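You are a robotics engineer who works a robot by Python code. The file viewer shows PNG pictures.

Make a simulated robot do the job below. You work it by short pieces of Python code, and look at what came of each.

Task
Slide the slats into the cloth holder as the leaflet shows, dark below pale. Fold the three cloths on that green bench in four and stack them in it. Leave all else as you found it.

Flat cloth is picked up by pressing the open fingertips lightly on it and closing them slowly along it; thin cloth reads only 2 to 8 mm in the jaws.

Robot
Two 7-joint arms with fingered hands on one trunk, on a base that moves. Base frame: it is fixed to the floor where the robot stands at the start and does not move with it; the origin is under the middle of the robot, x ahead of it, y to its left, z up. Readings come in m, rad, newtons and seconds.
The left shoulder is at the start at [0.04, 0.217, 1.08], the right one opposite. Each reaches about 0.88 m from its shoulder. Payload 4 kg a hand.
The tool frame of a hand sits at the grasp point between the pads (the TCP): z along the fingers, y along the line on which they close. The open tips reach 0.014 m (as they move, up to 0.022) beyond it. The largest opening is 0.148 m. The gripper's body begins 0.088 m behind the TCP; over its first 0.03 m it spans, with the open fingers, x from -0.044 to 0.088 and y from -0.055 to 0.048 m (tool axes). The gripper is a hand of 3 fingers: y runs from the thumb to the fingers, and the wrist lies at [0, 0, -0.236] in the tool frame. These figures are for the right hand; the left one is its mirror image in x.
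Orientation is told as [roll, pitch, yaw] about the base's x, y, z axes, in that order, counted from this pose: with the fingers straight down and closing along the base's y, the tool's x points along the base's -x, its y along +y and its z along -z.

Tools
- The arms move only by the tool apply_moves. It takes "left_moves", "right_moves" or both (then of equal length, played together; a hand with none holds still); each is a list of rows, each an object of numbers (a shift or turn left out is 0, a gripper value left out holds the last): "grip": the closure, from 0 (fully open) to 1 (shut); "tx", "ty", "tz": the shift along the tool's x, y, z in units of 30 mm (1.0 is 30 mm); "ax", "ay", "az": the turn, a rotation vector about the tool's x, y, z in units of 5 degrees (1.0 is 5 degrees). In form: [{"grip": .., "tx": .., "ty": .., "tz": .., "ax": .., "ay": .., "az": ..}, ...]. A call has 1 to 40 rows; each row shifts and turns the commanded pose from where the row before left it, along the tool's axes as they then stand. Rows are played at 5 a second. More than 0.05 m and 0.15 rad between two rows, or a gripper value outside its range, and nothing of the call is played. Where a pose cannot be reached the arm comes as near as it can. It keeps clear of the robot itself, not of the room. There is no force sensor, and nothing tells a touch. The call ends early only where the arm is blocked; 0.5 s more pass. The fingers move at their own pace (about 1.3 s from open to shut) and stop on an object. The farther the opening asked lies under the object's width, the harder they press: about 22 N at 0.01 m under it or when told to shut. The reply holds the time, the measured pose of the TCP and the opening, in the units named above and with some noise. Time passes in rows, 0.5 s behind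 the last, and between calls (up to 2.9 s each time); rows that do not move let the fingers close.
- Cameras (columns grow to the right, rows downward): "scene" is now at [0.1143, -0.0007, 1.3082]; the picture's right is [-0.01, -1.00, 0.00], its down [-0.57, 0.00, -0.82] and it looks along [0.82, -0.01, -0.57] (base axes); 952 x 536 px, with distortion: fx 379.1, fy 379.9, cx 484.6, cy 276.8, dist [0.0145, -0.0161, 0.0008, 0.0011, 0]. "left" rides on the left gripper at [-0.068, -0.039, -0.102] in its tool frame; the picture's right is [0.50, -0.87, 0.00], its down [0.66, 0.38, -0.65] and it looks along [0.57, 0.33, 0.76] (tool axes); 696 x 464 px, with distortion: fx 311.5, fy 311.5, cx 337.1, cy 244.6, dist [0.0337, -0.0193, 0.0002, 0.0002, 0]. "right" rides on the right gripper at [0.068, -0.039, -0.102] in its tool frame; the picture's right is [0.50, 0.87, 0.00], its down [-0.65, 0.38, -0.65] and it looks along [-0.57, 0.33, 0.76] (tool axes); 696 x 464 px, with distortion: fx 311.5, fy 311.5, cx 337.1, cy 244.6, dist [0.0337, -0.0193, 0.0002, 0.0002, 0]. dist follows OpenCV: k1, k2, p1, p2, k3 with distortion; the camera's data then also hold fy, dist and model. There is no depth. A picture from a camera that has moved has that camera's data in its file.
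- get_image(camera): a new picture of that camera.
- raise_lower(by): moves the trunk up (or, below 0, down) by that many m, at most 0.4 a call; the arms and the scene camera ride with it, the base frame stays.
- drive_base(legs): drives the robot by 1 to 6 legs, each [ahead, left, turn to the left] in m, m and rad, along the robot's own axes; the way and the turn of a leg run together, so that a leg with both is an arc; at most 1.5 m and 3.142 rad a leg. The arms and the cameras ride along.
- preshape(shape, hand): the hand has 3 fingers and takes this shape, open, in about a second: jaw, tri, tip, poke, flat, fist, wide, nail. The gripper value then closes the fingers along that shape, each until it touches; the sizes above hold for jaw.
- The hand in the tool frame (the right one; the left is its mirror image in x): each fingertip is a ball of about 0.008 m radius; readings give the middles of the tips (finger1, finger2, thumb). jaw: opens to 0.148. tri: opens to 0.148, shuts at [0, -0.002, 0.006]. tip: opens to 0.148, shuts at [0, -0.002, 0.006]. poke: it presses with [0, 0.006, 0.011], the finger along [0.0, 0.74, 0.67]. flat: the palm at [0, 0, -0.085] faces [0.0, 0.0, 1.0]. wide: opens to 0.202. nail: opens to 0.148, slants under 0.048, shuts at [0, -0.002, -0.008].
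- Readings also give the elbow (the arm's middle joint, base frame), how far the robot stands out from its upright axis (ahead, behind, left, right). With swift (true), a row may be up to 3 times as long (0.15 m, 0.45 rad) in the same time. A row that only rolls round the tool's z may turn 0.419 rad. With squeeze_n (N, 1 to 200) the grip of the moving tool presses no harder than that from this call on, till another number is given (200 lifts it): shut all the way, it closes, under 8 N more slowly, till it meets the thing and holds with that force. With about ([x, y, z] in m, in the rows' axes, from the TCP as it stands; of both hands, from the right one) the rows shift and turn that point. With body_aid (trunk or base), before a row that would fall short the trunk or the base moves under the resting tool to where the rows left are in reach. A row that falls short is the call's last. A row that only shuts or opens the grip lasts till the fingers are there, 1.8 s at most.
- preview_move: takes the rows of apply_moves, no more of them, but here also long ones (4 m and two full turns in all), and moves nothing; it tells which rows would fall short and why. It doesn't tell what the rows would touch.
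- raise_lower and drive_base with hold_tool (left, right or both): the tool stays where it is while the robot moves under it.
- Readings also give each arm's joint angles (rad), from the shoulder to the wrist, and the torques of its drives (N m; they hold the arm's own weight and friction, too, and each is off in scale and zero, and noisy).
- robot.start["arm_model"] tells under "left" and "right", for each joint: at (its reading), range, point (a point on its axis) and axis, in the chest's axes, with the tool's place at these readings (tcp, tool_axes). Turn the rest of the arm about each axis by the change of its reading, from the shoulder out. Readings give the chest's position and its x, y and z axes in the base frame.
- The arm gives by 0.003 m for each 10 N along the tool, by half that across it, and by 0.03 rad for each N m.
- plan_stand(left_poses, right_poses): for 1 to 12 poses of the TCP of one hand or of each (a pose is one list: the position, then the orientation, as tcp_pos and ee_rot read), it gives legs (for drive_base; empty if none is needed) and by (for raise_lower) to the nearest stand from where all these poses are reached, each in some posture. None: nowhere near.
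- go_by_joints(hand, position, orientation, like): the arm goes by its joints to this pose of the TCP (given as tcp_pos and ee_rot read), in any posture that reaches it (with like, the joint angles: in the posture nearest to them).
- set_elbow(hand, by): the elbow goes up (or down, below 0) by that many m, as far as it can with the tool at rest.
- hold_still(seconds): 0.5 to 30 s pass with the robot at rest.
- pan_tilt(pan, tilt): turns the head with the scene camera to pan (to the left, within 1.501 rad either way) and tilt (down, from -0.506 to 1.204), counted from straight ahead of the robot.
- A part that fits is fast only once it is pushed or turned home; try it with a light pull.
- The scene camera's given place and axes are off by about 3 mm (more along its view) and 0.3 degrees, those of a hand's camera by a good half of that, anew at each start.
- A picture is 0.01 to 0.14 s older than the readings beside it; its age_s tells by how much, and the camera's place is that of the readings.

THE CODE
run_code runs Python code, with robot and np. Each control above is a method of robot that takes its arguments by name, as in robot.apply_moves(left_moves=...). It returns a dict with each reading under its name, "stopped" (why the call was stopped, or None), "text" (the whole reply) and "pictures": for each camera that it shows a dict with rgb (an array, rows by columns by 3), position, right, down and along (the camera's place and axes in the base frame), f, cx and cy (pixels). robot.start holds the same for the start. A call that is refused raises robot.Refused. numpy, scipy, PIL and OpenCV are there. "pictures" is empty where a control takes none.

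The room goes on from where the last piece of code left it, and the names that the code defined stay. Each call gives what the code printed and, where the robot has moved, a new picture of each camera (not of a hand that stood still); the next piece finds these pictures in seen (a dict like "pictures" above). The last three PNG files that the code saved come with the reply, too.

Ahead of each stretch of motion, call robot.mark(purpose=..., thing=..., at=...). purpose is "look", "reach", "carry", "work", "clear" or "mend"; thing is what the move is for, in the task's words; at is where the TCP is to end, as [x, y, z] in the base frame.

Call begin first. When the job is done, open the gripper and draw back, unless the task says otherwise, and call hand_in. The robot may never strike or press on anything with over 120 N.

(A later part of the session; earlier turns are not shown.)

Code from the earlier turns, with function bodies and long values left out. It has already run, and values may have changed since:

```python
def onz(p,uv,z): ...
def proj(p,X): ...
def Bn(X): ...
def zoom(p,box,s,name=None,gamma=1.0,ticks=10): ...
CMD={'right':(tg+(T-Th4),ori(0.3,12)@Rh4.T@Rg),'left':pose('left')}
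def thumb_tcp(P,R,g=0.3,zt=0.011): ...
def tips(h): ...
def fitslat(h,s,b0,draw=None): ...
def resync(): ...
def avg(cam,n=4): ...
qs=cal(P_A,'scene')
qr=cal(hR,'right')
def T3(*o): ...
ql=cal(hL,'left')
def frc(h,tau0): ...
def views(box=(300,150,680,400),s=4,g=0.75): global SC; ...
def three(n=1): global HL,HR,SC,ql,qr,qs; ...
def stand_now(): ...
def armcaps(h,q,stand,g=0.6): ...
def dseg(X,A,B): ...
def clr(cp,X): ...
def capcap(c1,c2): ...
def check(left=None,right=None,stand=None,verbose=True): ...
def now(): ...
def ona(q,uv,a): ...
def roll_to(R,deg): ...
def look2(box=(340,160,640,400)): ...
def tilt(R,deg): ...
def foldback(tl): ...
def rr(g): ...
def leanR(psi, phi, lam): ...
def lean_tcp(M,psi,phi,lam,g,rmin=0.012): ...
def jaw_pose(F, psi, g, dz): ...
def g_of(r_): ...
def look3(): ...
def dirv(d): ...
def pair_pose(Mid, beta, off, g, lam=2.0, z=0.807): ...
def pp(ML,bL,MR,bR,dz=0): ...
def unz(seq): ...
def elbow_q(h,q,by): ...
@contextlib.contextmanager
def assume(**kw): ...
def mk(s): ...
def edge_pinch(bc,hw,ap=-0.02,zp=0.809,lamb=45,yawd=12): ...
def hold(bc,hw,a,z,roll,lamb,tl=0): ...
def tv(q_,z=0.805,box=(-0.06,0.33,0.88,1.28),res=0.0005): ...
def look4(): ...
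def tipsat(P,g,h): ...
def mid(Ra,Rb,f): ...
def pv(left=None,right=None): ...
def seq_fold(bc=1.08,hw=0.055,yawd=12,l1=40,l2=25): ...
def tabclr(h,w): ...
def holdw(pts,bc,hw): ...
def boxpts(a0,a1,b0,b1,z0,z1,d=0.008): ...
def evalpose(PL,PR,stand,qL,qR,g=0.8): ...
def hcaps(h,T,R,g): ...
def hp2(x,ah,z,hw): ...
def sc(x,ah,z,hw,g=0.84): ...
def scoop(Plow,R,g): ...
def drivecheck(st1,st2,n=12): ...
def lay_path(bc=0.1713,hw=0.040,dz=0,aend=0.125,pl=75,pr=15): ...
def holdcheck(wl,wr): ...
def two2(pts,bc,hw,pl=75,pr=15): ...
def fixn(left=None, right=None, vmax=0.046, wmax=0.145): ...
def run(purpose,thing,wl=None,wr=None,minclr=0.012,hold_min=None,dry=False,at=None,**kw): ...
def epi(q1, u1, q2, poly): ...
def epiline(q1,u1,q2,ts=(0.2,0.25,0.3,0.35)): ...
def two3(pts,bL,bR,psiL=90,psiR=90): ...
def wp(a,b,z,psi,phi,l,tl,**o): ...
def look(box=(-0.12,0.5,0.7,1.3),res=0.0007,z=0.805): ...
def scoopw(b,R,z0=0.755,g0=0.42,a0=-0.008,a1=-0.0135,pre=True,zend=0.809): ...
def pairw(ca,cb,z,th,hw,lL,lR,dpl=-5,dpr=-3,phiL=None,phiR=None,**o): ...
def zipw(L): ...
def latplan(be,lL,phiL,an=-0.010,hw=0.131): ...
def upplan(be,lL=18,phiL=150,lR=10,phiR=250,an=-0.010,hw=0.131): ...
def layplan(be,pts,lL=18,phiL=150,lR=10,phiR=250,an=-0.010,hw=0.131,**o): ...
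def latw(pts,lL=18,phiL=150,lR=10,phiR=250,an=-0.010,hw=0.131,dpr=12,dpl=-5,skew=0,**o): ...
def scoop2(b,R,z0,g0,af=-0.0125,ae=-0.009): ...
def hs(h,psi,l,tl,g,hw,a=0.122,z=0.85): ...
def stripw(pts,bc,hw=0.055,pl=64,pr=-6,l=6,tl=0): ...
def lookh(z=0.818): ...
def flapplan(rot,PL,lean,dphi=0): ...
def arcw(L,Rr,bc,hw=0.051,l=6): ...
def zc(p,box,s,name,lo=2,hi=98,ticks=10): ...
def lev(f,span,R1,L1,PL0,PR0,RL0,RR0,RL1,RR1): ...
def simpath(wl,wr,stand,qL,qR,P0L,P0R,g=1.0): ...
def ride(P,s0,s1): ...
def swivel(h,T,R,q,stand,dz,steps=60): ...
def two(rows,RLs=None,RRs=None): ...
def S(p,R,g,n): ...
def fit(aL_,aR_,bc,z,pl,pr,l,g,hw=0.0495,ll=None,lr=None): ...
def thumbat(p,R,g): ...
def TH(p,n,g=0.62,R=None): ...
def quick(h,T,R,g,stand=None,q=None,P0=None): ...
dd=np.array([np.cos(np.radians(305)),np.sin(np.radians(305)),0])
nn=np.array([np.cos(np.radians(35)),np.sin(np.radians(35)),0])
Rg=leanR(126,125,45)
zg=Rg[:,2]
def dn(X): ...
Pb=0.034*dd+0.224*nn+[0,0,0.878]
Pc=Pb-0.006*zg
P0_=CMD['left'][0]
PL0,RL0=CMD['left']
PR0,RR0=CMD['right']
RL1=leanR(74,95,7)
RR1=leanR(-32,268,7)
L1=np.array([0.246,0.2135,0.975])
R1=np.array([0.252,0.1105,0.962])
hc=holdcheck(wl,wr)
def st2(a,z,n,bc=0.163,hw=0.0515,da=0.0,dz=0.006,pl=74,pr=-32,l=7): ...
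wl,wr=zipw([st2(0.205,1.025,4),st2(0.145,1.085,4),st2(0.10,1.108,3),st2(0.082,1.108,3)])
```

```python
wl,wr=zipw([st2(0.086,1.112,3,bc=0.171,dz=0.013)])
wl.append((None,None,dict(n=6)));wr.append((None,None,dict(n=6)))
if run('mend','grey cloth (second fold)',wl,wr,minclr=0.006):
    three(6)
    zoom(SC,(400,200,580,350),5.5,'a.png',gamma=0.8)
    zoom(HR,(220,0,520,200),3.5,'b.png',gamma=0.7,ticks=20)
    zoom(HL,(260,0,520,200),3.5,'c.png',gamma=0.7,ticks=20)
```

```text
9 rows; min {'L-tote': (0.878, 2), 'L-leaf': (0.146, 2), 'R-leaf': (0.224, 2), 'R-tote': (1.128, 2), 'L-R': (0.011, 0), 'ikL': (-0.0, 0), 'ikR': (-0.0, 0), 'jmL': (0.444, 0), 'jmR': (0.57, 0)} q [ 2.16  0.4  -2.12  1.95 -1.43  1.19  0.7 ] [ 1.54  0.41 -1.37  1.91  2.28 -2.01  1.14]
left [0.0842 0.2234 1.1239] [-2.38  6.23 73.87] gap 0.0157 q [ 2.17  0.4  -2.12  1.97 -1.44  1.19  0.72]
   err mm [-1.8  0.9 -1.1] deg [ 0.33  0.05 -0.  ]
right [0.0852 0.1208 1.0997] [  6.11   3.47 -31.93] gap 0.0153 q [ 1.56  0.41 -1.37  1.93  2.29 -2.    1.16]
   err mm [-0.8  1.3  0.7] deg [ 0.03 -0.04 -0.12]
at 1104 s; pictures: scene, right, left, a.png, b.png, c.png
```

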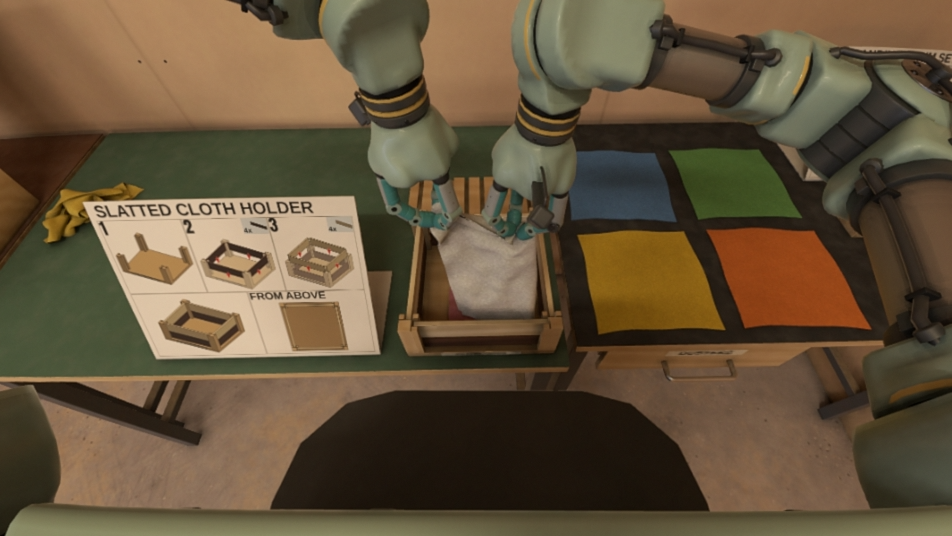

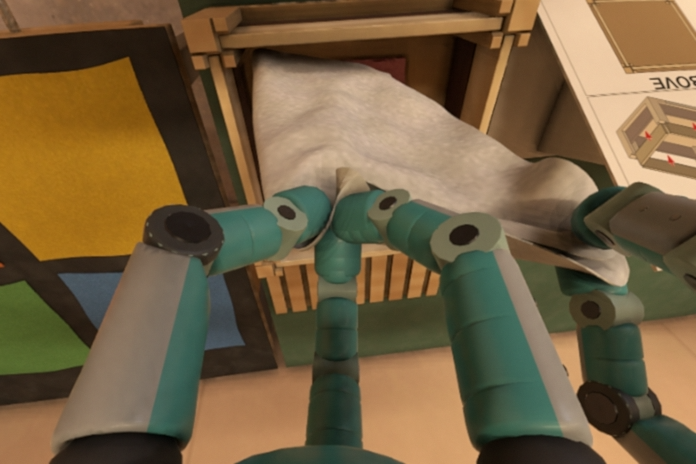

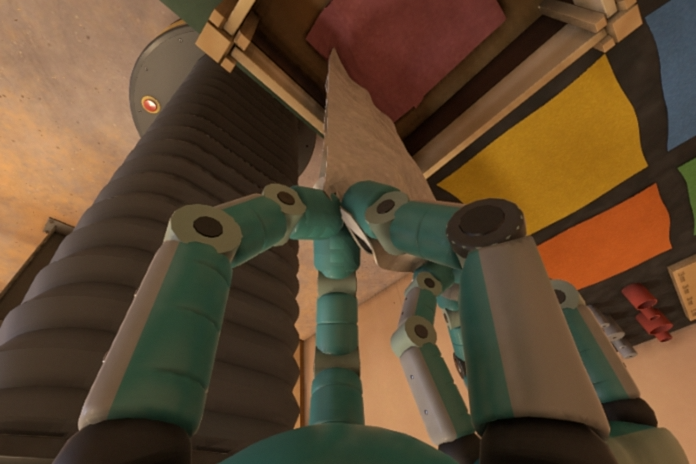

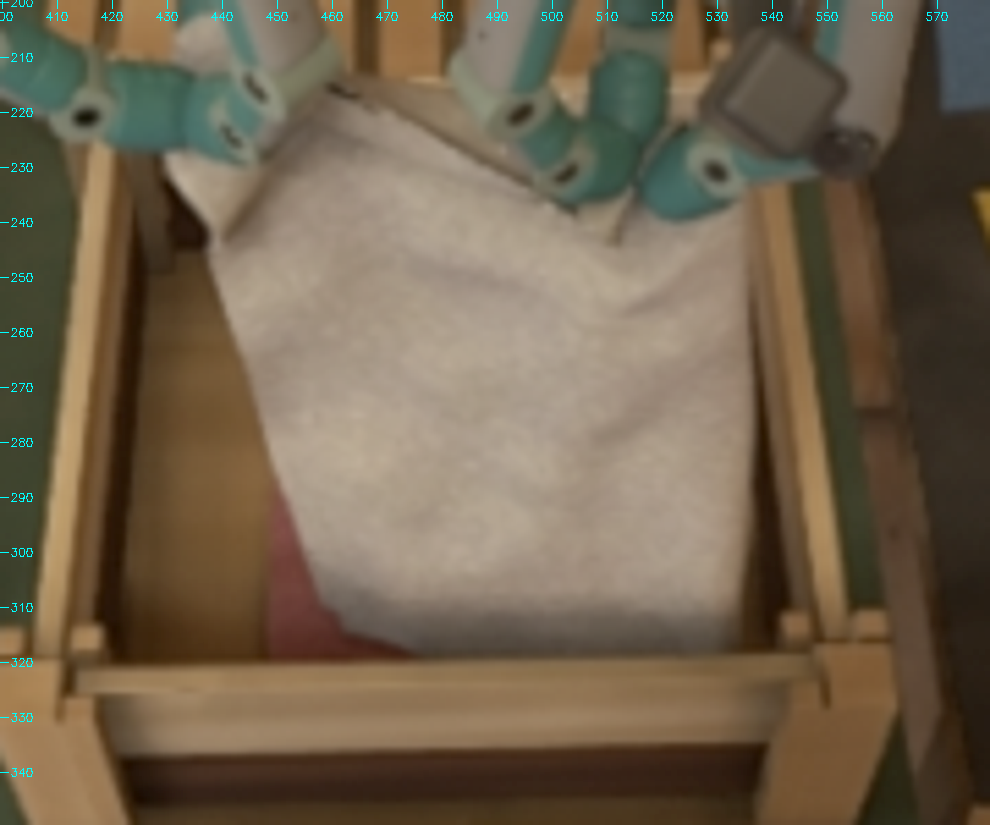

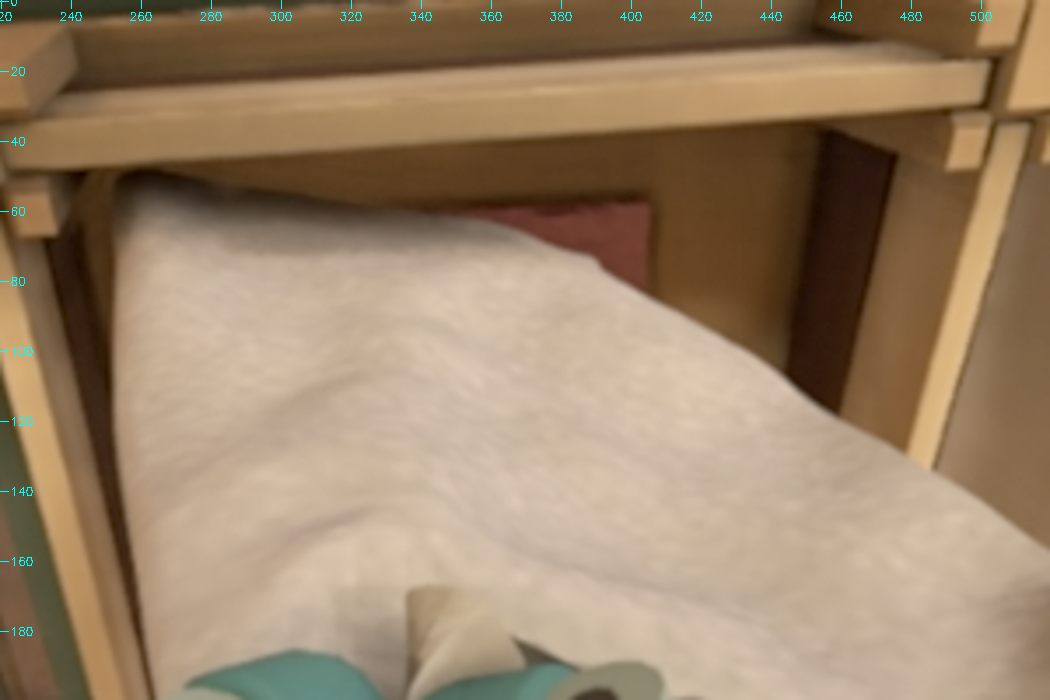

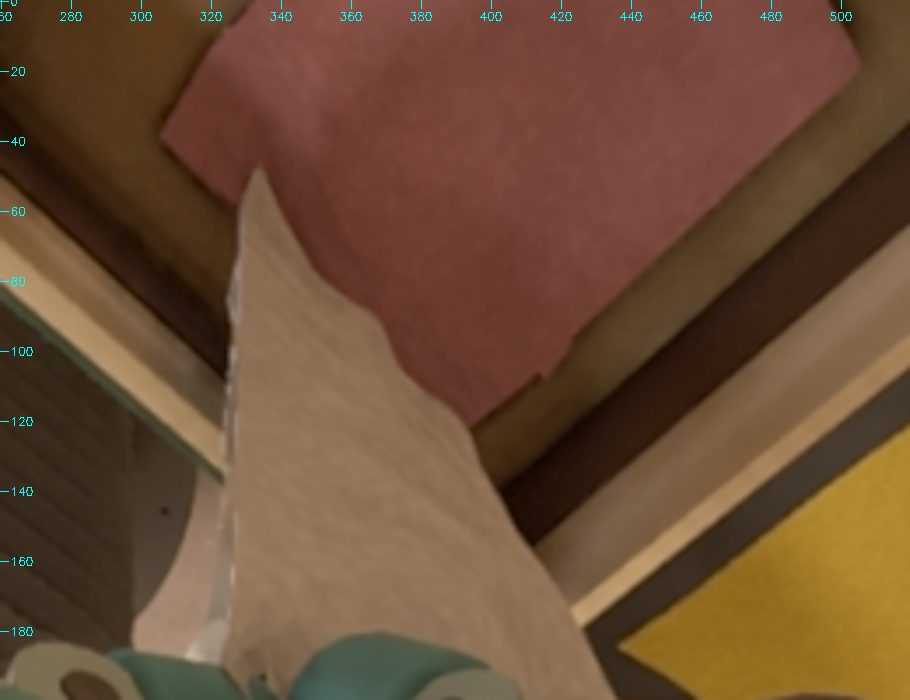

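```python
print('L',T3((qs,(459,310)),(ql,(334,46))),T3((qs,(462,314)),(qr,(390,75))))
for z in(0.84,0.85,0.86): print(z,Bn(onz(qr,np.array([254.,52]),z)).round(3),proj(qs,onz(qr,np.array([254.,52]),z)).round(1),Bn(onz(qr,np.array([320.,59]),z)).round(3))
for u in [(368,90),(392,120),(412,155)]: print(u,epi(ql,u,qr,[(390,75),(362,63),(320,58),(280,51),(260,48),(254,52),(252,100),(255,150)]))
```

```text
L (array([0.0993, 0.2095, 0.8485]), [array([ 0.6, -0.3]), array([-1.1, -0.5])]) (array([0.0875, 0.2052, 0.8546]), [array([-0.4, -0.3]), array([-0.7, -0.6])])
0.84 [0.064 0.073 0.84 ] [532.6 327.7] [0.073 0.137 0.84 ]
0.85 [0.062 0.074 0.85 ] [532.6 326.1] [0.071 0.136 0.85 ]
0.86 [0.06  0.075 0.86 ] [532.7 324.4] [0.069 0.135 0.86 ]
(368, 90) (array([0.083 , 0.1116, 0.7445]), np.float64(0.1))
(392, 120) (array([0.0825, 0.0634, 0.7705]), np.float64(0.5))
(412, 155) (array([0.087 , 0.0706, 0.8878]), np.float64(0.1))
at 1104 s; pictures: none, as the robot has not moved
```

```python
wl,wr=zipw([st2(0.096,1.106,3,bc=0.181,dz=0.014,da=-0.008),st2(0.099,1.088,2,bc=0.182,dz=0.014,da=-0.008),st2(0.129,1.076,3,bc=0.181,dz=0.014,da=-0.006),st2(0.165,1.055,3,bc=0.179,dz=0.013,da=-0.002),st2(0.248,0.972,7,bc=0.174,dz=0.012)])
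wl.append((None,None,dict(n=2)));wr.append((None,None,dict(n=2)))
if run('work','grey cloth (second fold)',wl,wr,minclr=0.006):
    three(6)
    zoom(SC,(420,185,560,325),7,'a.png',gamma=0.8);lookh(0.833)
```

```text
20 rows; min {'L-tote': (0.862, 13), 'L-leaf': (0.055, 13), 'R-leaf': (0.171, 12), 'R-tote': (1.109, 16), 'L-R': (0.013, 17), 'ikL': (-0.0, 3), 'ikR': (-0.0, 2), 'jmL': (0.376, 15), 'jmR': (0.562, 17)} q [ 1.74  0.21 -2.19  1.19 -1.4   1.2   0.19] [ 1.25  0.16 -1.21  1.07  1.85 -1.93  0.43]
left [0.2486 0.2284 0.9816] [-2.35  6.41 74.07] gap 0.0154 q [ 1.75  0.22 -2.18  1.23 -1.43  1.2   0.23]
   err mm [ 0.6  2.9 -2.4] deg [0.16 0.13 0.19]
right [0.2465 0.1242 0.9605] [  5.98   3.61 -31.91] gap 0.0153 q [ 1.26  0.18 -1.22  1.11  1.87 -1.93  0.46]
   err mm [-1.5  1.7  0.5] deg [-0.01  0.15 -0.09]
at 1109 s; pictures: scene, right, left, a.png, b.png
```

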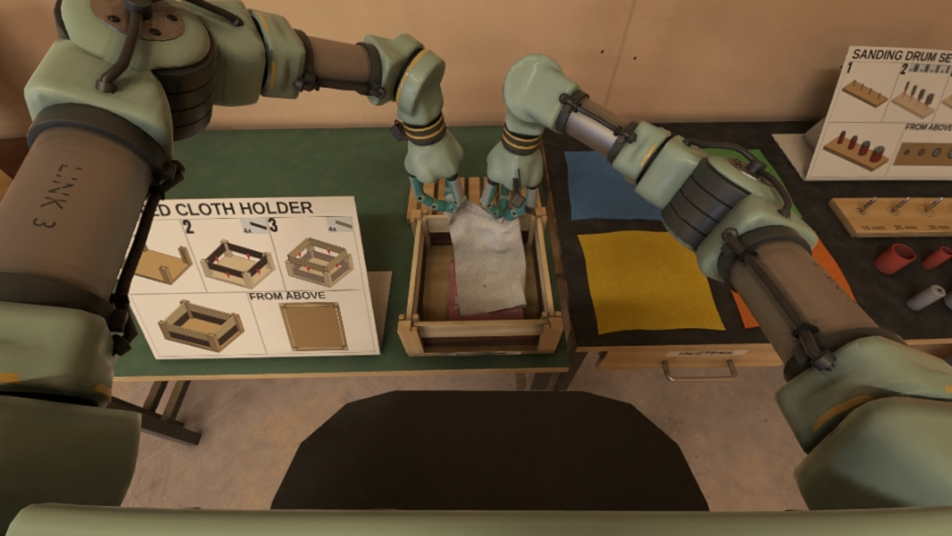

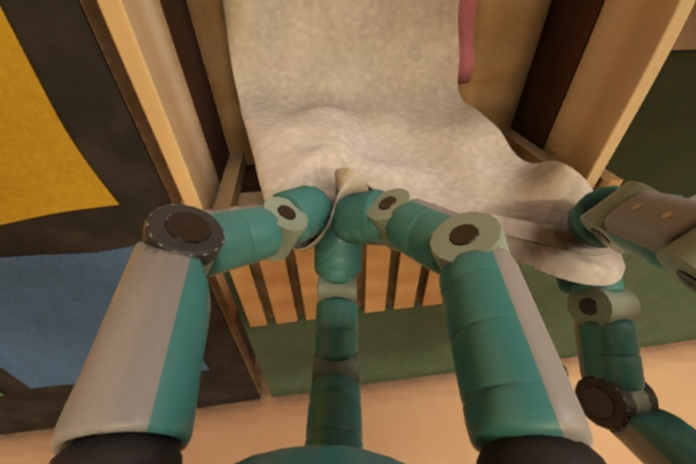

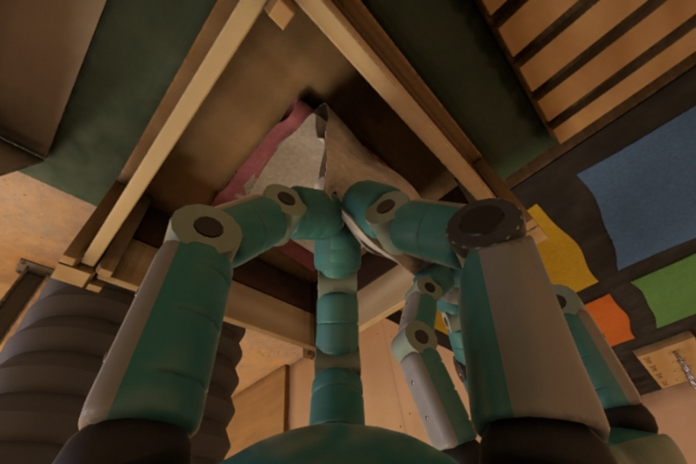

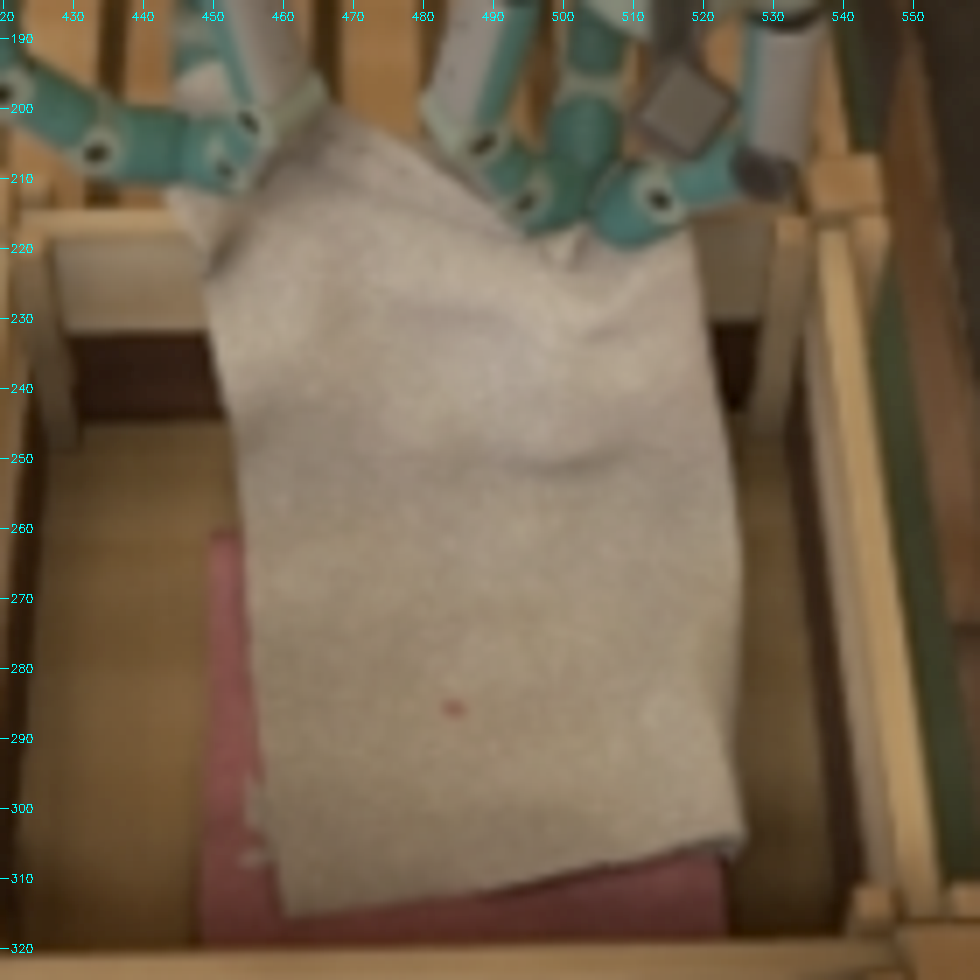

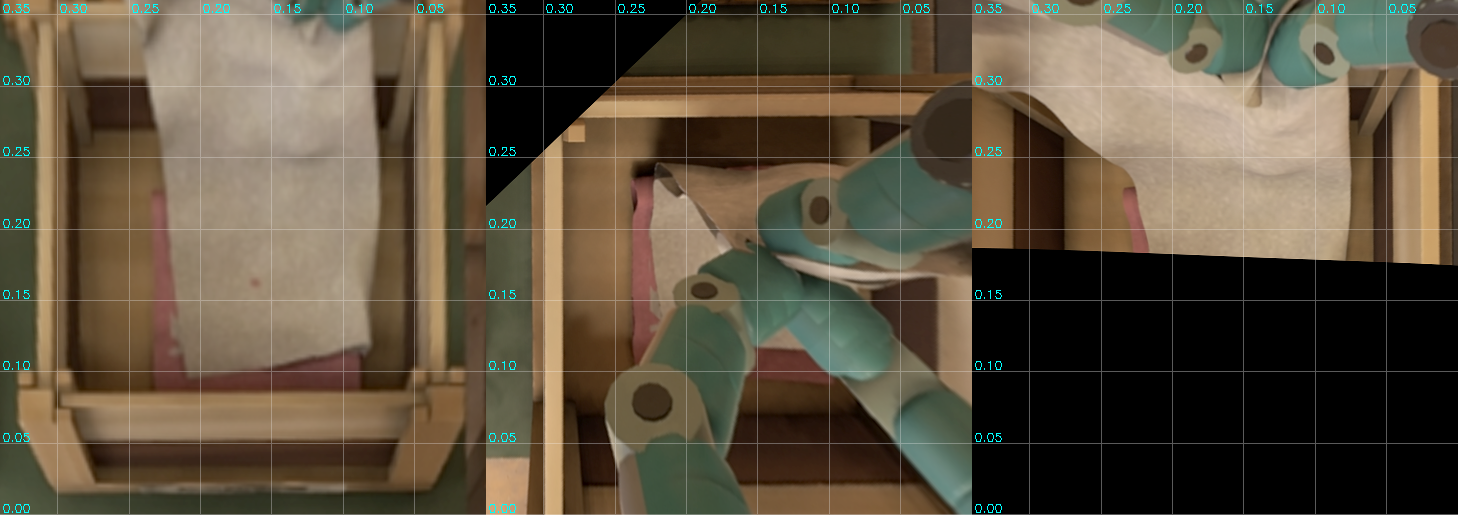

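```python
for pl,pr,ll,lr in [(84,-40,7,6),(84,-50,8,4),(84,-50,10,2),(90,-58,9,3),(78,-45,11,1),(95,-45,10,2)]:
    print(pl,pr,ll,lr,fit(0.126,0.141,0.1625,0.862,pl,pr,6,1.0,hw=0.0515,ll=ll,lr=lr),fit(0.124,0.139,0.1625,0.865,pl,pr,6,0.72,hw=0.0515,ll=ll,lr=lr),fit(0.124,0.139,0.1625,0.895,pl,pr,6,0.66,hw=0.0515,ll=ll,lr=lr))
```

```text
84 -40 7 6 [0.011 0.001 0.008] [ 0.006 -0.003  0.004] [0.018 0.01  0.003]
84 -50 8 4 [0.01  0.008 0.013] [0.006 0.004 0.011] [0.018 0.016 0.01 ]
84 -50 10 2 [0.009 0.009 0.013] [0.005 0.006 0.011] [0.016 0.017 0.01 ]
90 -58 9 3 [0.012 0.014 0.013] [0.007 0.012 0.012] [0.019 0.022 0.012]
78 -45 11 1 [0.006 0.007 0.015] [0.002 0.004 0.012] [0.013 0.015 0.012]
95 -45 10 2 [0.013 0.006 0.001] [ 0.01   0.003 -0.003] [ 0.02   0.015 -0.003]
at 1109 s; pictures: none, as the robot has not moved
```

```python
def arc2(rows,bc,hw=0.0515):
    wl=[(np.array([al,bc_+hw,zl]),leanR(pl,95,ll),dict(n=n)) for al,zl,pl,ll,ar,zr,pr,lr,bc_,n in rows]
    wr=[(np.array([ar,bc_-hw,zr]),leanR(pr,268,lr),dict(n=n)) for al,zl,pl,ll,ar,zr,pr,lr,bc_,n in rows];return wl,wr
wl,wr=arc2([(0.222,0.967,76,7,0.228,0.946,-33,6,0.170,2),(0.178,0.945,80,8,0.192,0.928,-36,4,0.167,3),(0.143,0.905,84,9,0.160,0.897,-39,3,0.165,3),(0.127,0.862,86,9,0.142,0.861,-41,2,0.1645,3)],None)
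wl.append((None,None,dict(n=2)));wr.append((None,None,dict(n=2)))
hc=holdcheck(wl,wr);print(hc)
if min(h.min() for h in hc)>0.003 and run('work','grey cloth (second fold)',wl,wr,minclr=0.004):
    three(6)
    zoom(SC,(420,215,560,325),7,'a.png',gamma=0.8);lookh(0.84)
```

```text
[array([0.066, 0.068, 0.067, 0.063, 0.058, 0.048, 0.037, 0.025, 0.015, 0.008, 0.008, 0.008, 0.008]), array([0.046, 0.049, 0.052, 0.049, 0.044, 0.037, 0.029, 0.022, 0.013, 0.007, 0.006, 0.006, 0.006])]
13 rows; min {'L-tote': (0.825, 10), 'L-leaf': (0.04, 7), 'R-leaf': (0.18, 10), 'R-tote': (1.111, 0), 'L-R': (0.006, 10), 'ikL': (-0.0, 7), 'ikR': (-0.0, 2), 'jmL': (0.265, 10), 'jmR': (0.585, 0)} q [ 1.61  0.27 -2.3   1.65 -1.77  0.81  1.08] [ 1.05  0.3  -1.37  1.5   1.68 -1.86  0.87]
left [0.1228 0.2177 0.8603] [-1.02  8.81 85.89] gap 0.0154 q [ 1.57  0.32 -2.22  1.67 -1.87  0.91  1.08]
   err mm [-4.2  1.7 -1.7] deg [ 0.1   0.39 -0.06]
right [0.1415 0.1145 0.8626] [  1.94   1.33 -40.81] gap 0.0149 q [ 1.05  0.3  -1.36  1.52  1.68 -1.87  0.89]
   err mm [-0.5  1.5  1.6] deg [ 0.34 -0.2   0.16]
at 1112 s; pictures: scene, right, left, a.png, b.png
```

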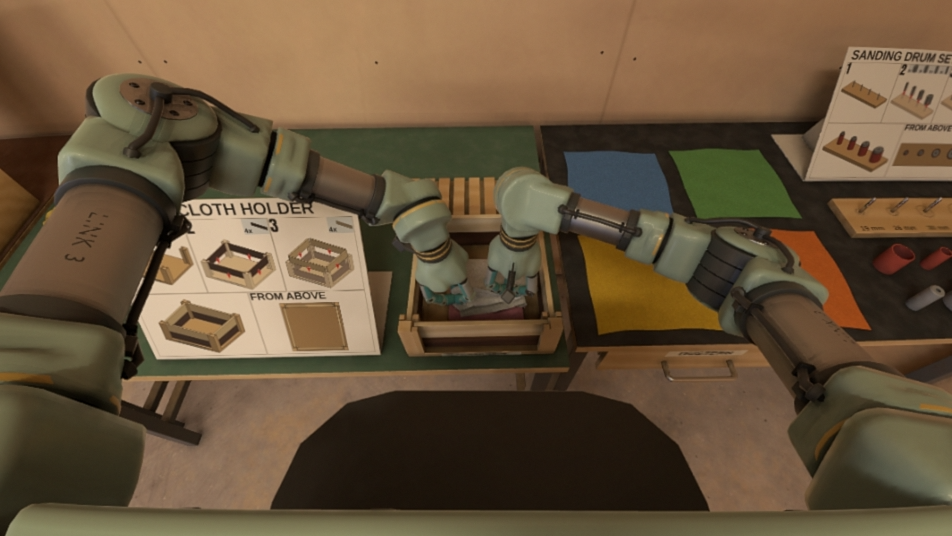

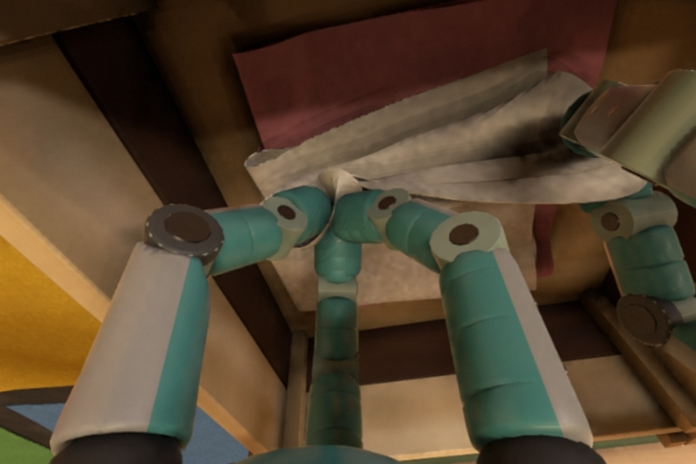

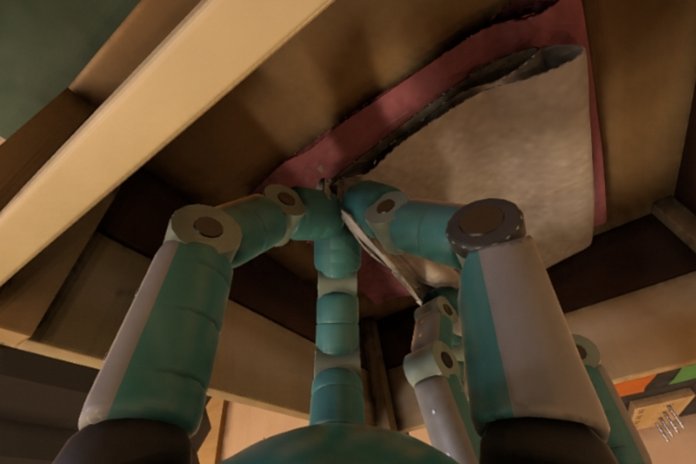

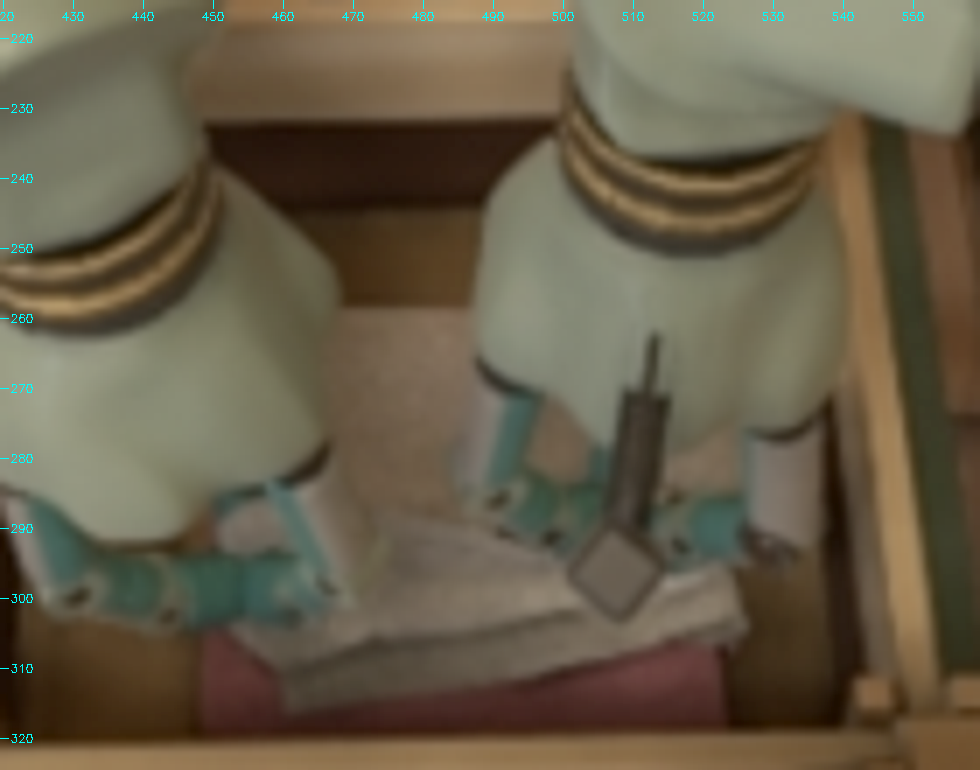

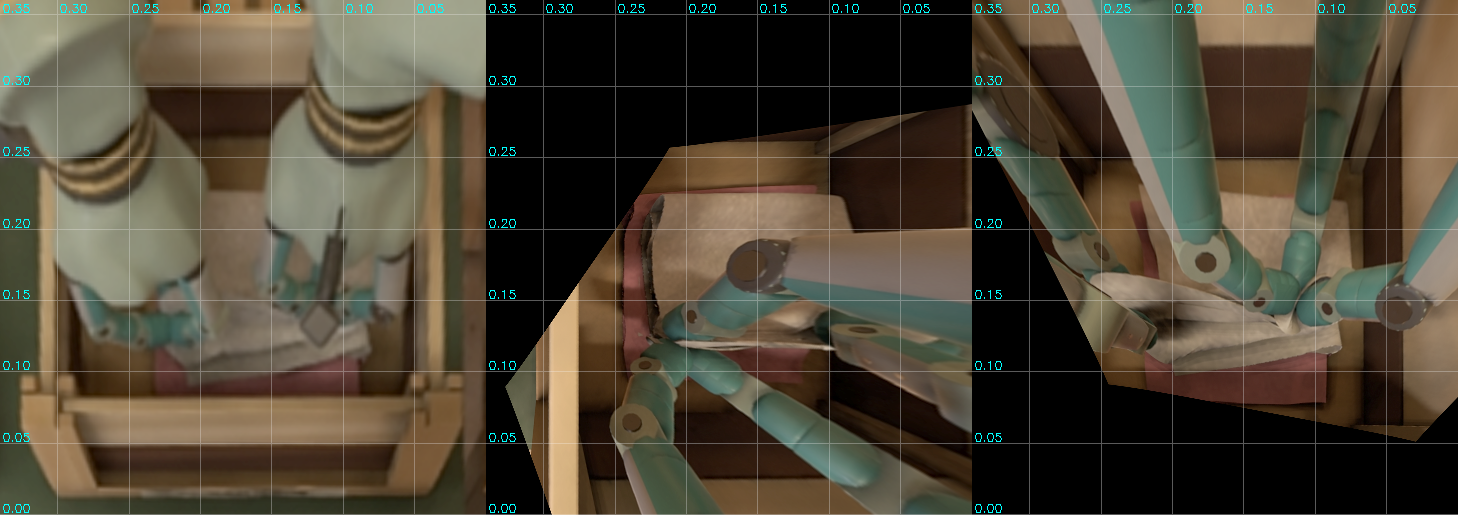

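```python
hemL=[(343,208),(360,237),(385,262),(405,285),(420,303)]
for u in [(620,196),(560,203),(500,204),(450,198),(410,190),(370,182)]: print(u,epi(qr,u,ql,hemL))
for u in [(462,308),(475,306),(490,304),(500,302)]: print('bulge',u,epi(qs,u,qr,[(585,85),(560,72),(520,97),(470,117),(420,135),(370,155),(300,178)]))
zoom(HR,(220,30,696,260),2.3,'a.png',gamma=0.7,ticks=20)
zoom(HL,(280,140,500,330),4.5,'b.png',gamma=0.7,ticks=20)
```

```text
(620, 196) (array([0.1353, 0.2096, 0.8793]), np.float64(0.1))
(560, 203) (array([0.1346, 0.1914, 0.8786]), np.float64(0.2))
(500, 204) (array([0.133 , 0.1734, 0.8757]), np.float64(0.4))
(450, 198) (array([0.1306, 0.1582, 0.8706]), np.float64(0.3))
(410, 190) (array([0.1278, 0.1455, 0.8653]), np.float64(0.3))
(370, 182) (array([0.1254, 0.1319, 0.8587]), np.float64(1.1))
bulge (462, 308) (array([0.1067, 0.2054, 0.8432]), np.float64(0.3))
bulge (475, 306) (array([0.1302, 0.1812, 0.8084]), np.float64(0.2))
bulge (490, 304) (array([0.1465, 0.1501, 0.7871]), np.float64(0.0))
bulge (500, 302) (array([0.1447, 0.1295, 0.7979]), np.float64(0.4))
at 1112 s; pictures: a.png, b.png
```

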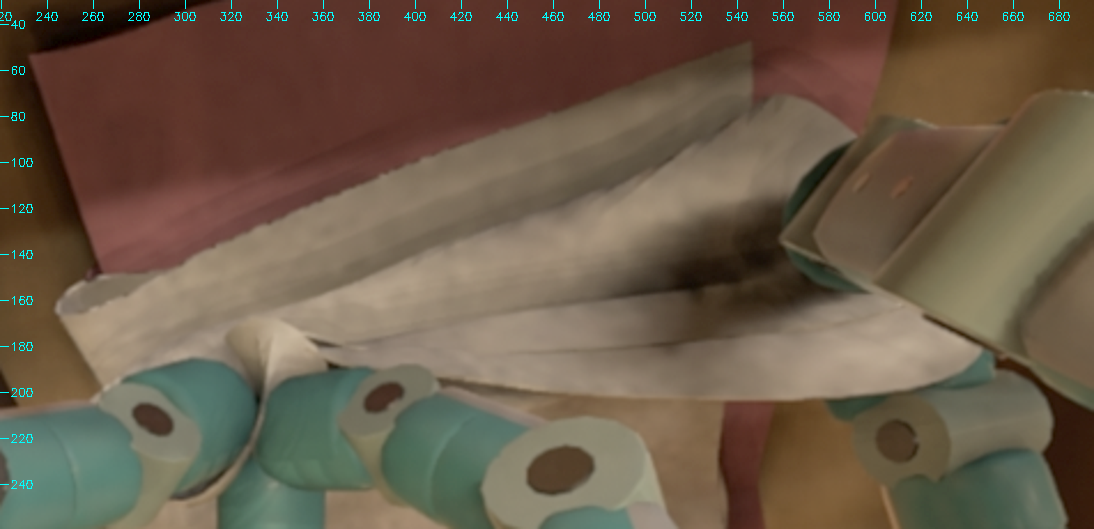

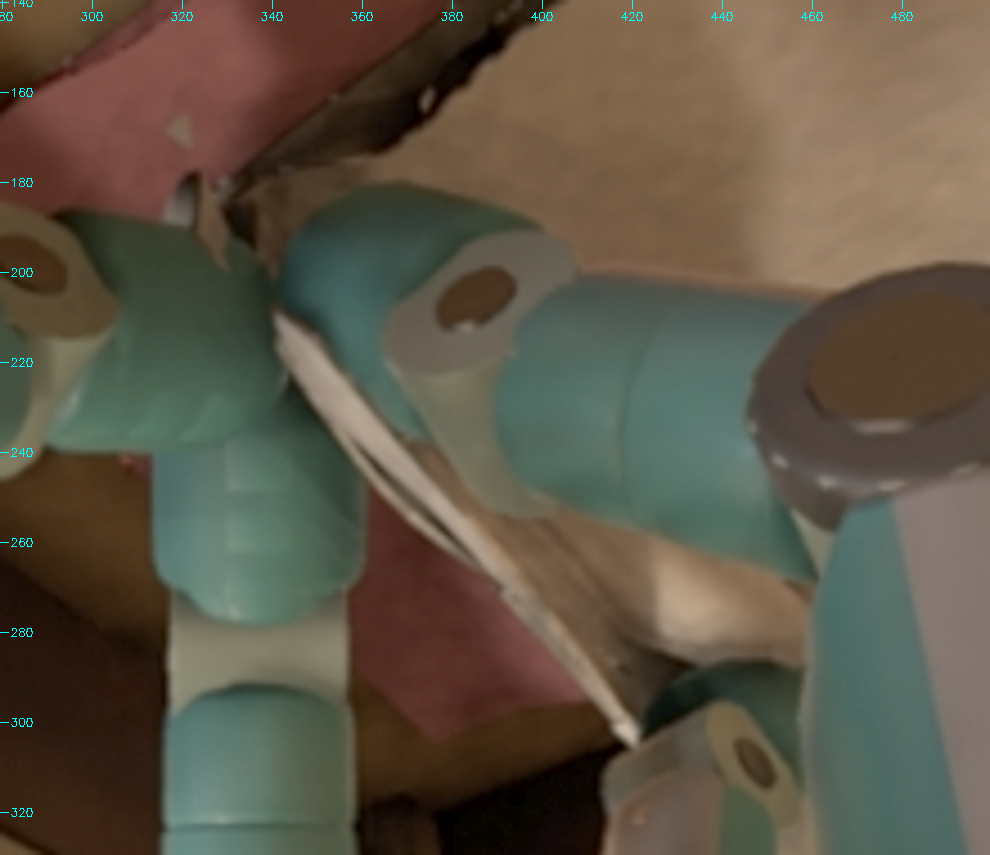

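```python
wl,wr=arc2([(0.165,0.90,84,9,0.18,0.89,-38,3,0.165,3),(0.21,0.942,80,8,0.222,0.926,-32,5,0.165,3),(0.254,0.983,76,7,0.26,0.962,-24,6,0.166,3)],None)
wl.append((None,None,dict(n=2)));wr.append((None,None,dict(n=2)))
hc=holdcheck(wl,wr);print(hc)
if min(h.min() for h in hc)>0.003 and run('mend','grey cloth (second fold)',wl,wr,minclr=0.004):
    three(6)
    zoom(SC,(420,185,560,325),7,'a.png',gamma=0.8);lookh(0.835)
```

```text
[array([0.008, 0.012, 0.021, 0.033, 0.046, 0.057, 0.058, 0.059, 0.065, 0.065, 0.065]), array([0.006, 0.009, 0.016, 0.024, 0.032, 0.04 , 0.039, 0.038, 0.043, 0.043, 0.043])]
11 rows; min {'L-tote': (0.811, 0), 'L-leaf': (0.046, 0), 'R-leaf': (0.181, 0), 'R-tote': (1.111, 0), 'L-R': (0.007, 0), 'ikL': (-0.0, 8), 'ikR': (-0.0, 8), 'jmL': (0.366, 0), 'jmR': (0.537, 8)} q [ 1.7   0.2  -2.11  1.13 -1.48  1.26  0.21] [ 1.26  0.14 -1.19  0.99  1.83 -1.94  0.23]
left [0.2514 0.2196 0.9832] [-2.2   6.35 75.83] gap 0.0154 q [ 1.72  0.22 -2.1   1.19 -1.51  1.26  0.25]
   err mm [-2.6  2.1  0.2] deg [ 0.28  0.02 -0.05]
right [0.2601 0.1186 0.9615] [  5.69   2.38 -24.08] gap 0.0148 q [ 1.26  0.15 -1.2   1.03  1.85 -1.94  0.26]
   err mm [ 0.1  4.1 -0.5] deg [ 0.17  0.08 -0.19]
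at 1114 s; pictures: scene, right, left, a.png, b.png
```

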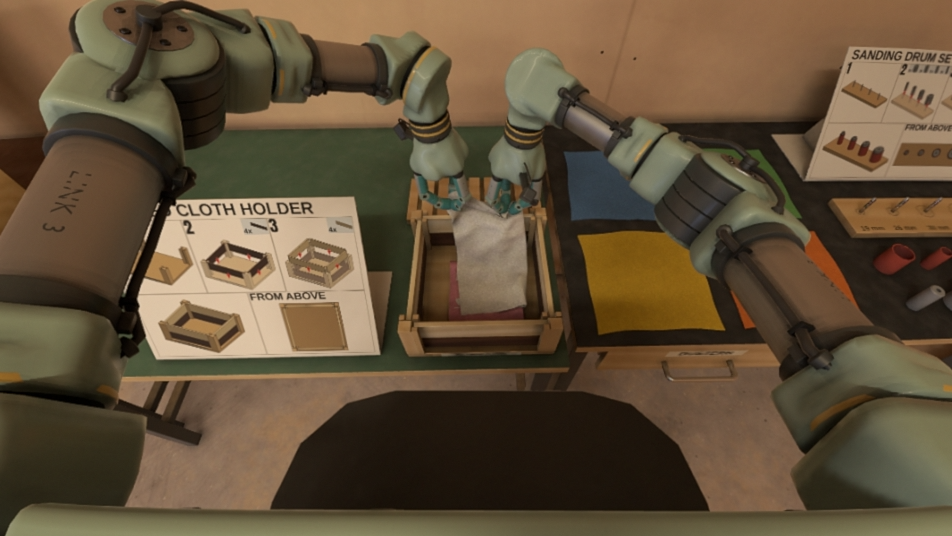

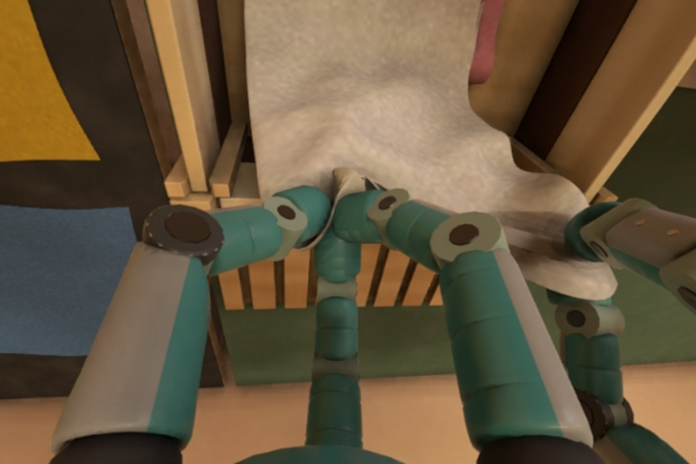

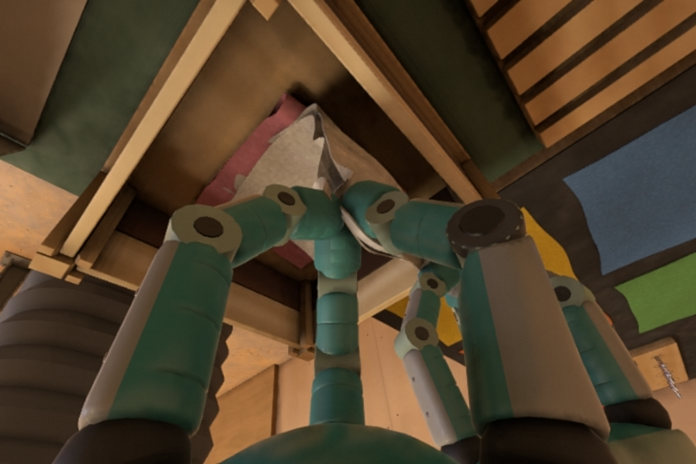

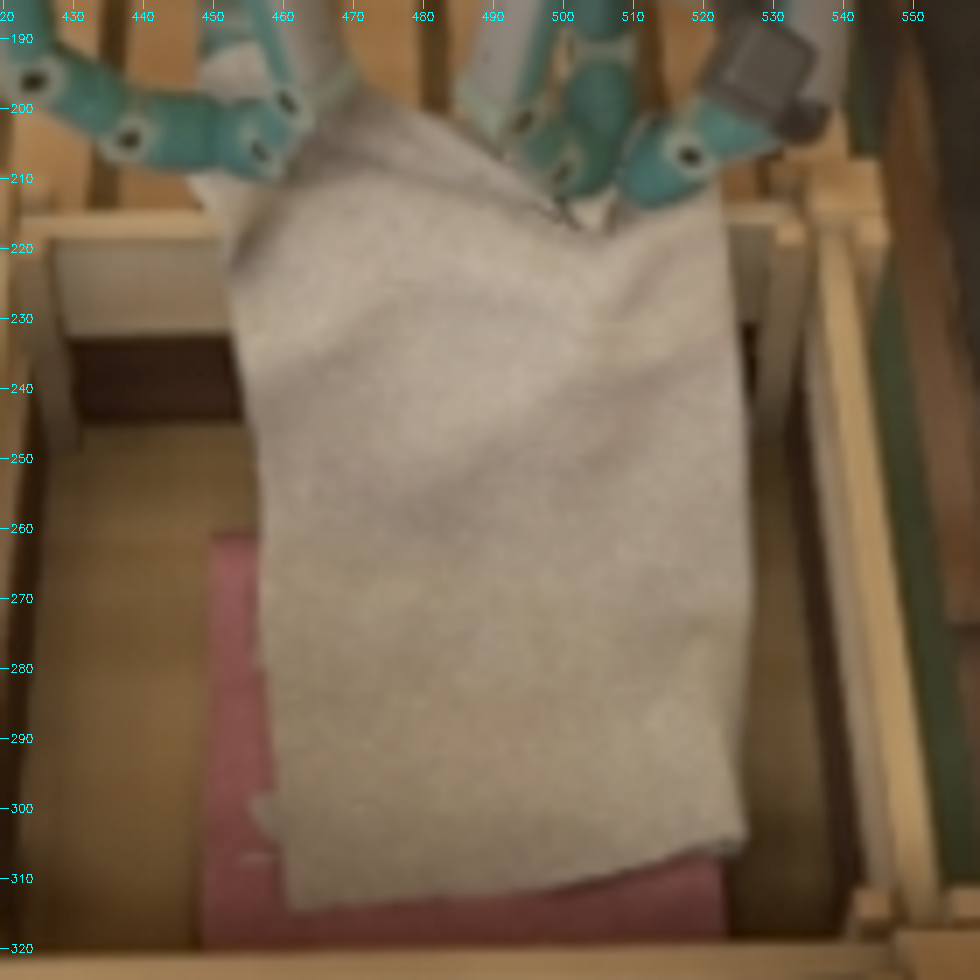

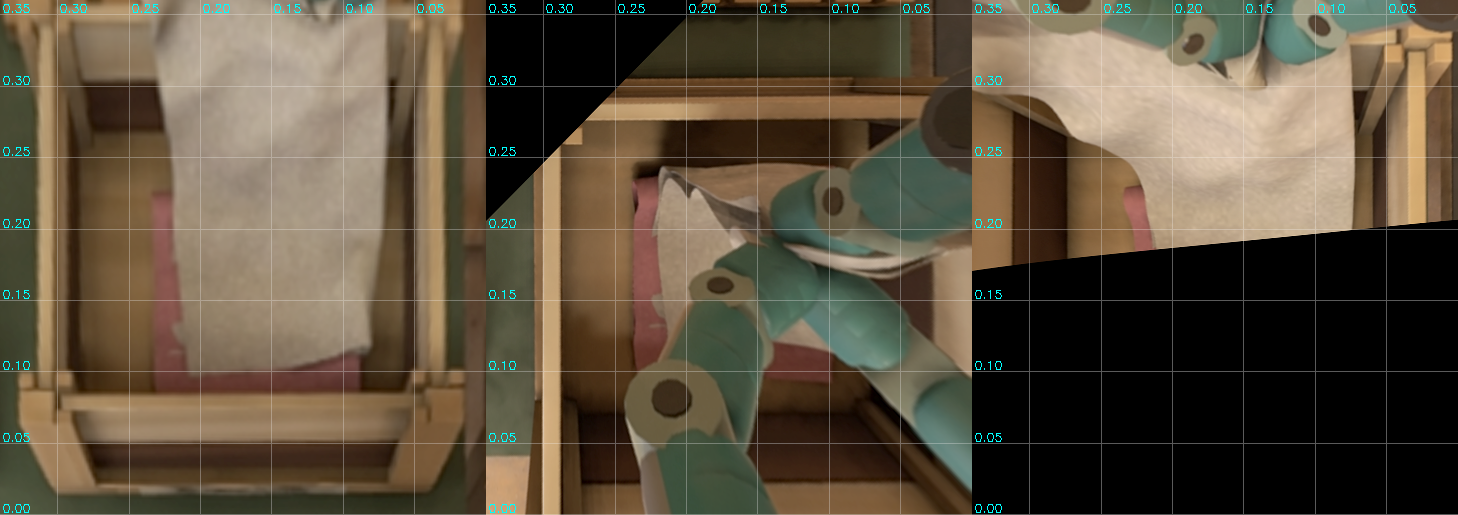

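```python
wl,wr=arc2([(0.215,0.94,80,8,0.228,0.925,-28,5,0.166,3),(0.175,0.897,84,9,0.194,0.89,-35,3,0.165,3),(0.146,0.868,86,9,0.167,0.866,-40,2,0.1645,3),(0.130,0.860,86,9,0.150,0.859,-41,2,0.1645,2)],None)
wl.append((None,None,dict(n=2)));wr.append((None,None,dict(n=2)))
hc=holdcheck(wl,wr);print(hc)
if min(h.min() for h in hc)>0.003 and run('work','grey cloth (second fold)',wl,wr,minclr=0.003):
    three(6)
    zoom(SC,(420,215,560,325),7,'a.png',gamma=0.8);lookh(0.84)
```

```text
[array([0.057, 0.054, 0.055, 0.043, 0.031, 0.019, 0.012, 0.009, 0.008, 0.008, 0.008, 0.008, 0.008]), array([0.037, 0.035, 0.038, 0.031, 0.023, 0.015, 0.009, 0.006, 0.005, 0.006, 0.006, 0.006, 0.006])]
13 rows; min {'L-tote': (0.809, 10), 'L-leaf': (0.045, 10), 'R-leaf': (0.181, 10), 'R-tote': (1.111, 10), 'L-R': (0.01, 4), 'ikL': (-0.0, 0), 'ikR': (-0.0, 9), 'jmL': (0.353, 10), 'jmR': (0.563, 0)} q [ 1.55  0.31 -2.21  1.63 -1.84  0.9   1.04] [ 1.05  0.28 -1.36  1.46  1.67 -1.85  0.83]
left [0.1264 0.2171 0.8605] [-1.14  8.87 85.55] gap 0.0154 q [ 1.57  0.31 -2.22  1.66 -1.85  0.89  1.06]
   err mm [-3.6  1.1  0.5] deg [ 0.04  0.28 -0.39]
right [0.1495 0.1141 0.8587] [  1.66   1.05 -41.18] gap 0.0148 q [ 1.06  0.29 -1.37  1.48  1.68 -1.85  0.86]
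   err mm [-0.5  1.1 -0.3] deg [-0.05 -0.22 -0.2 ]
at 1117 s; pictures: scene, right, left, a.png, b.png
```

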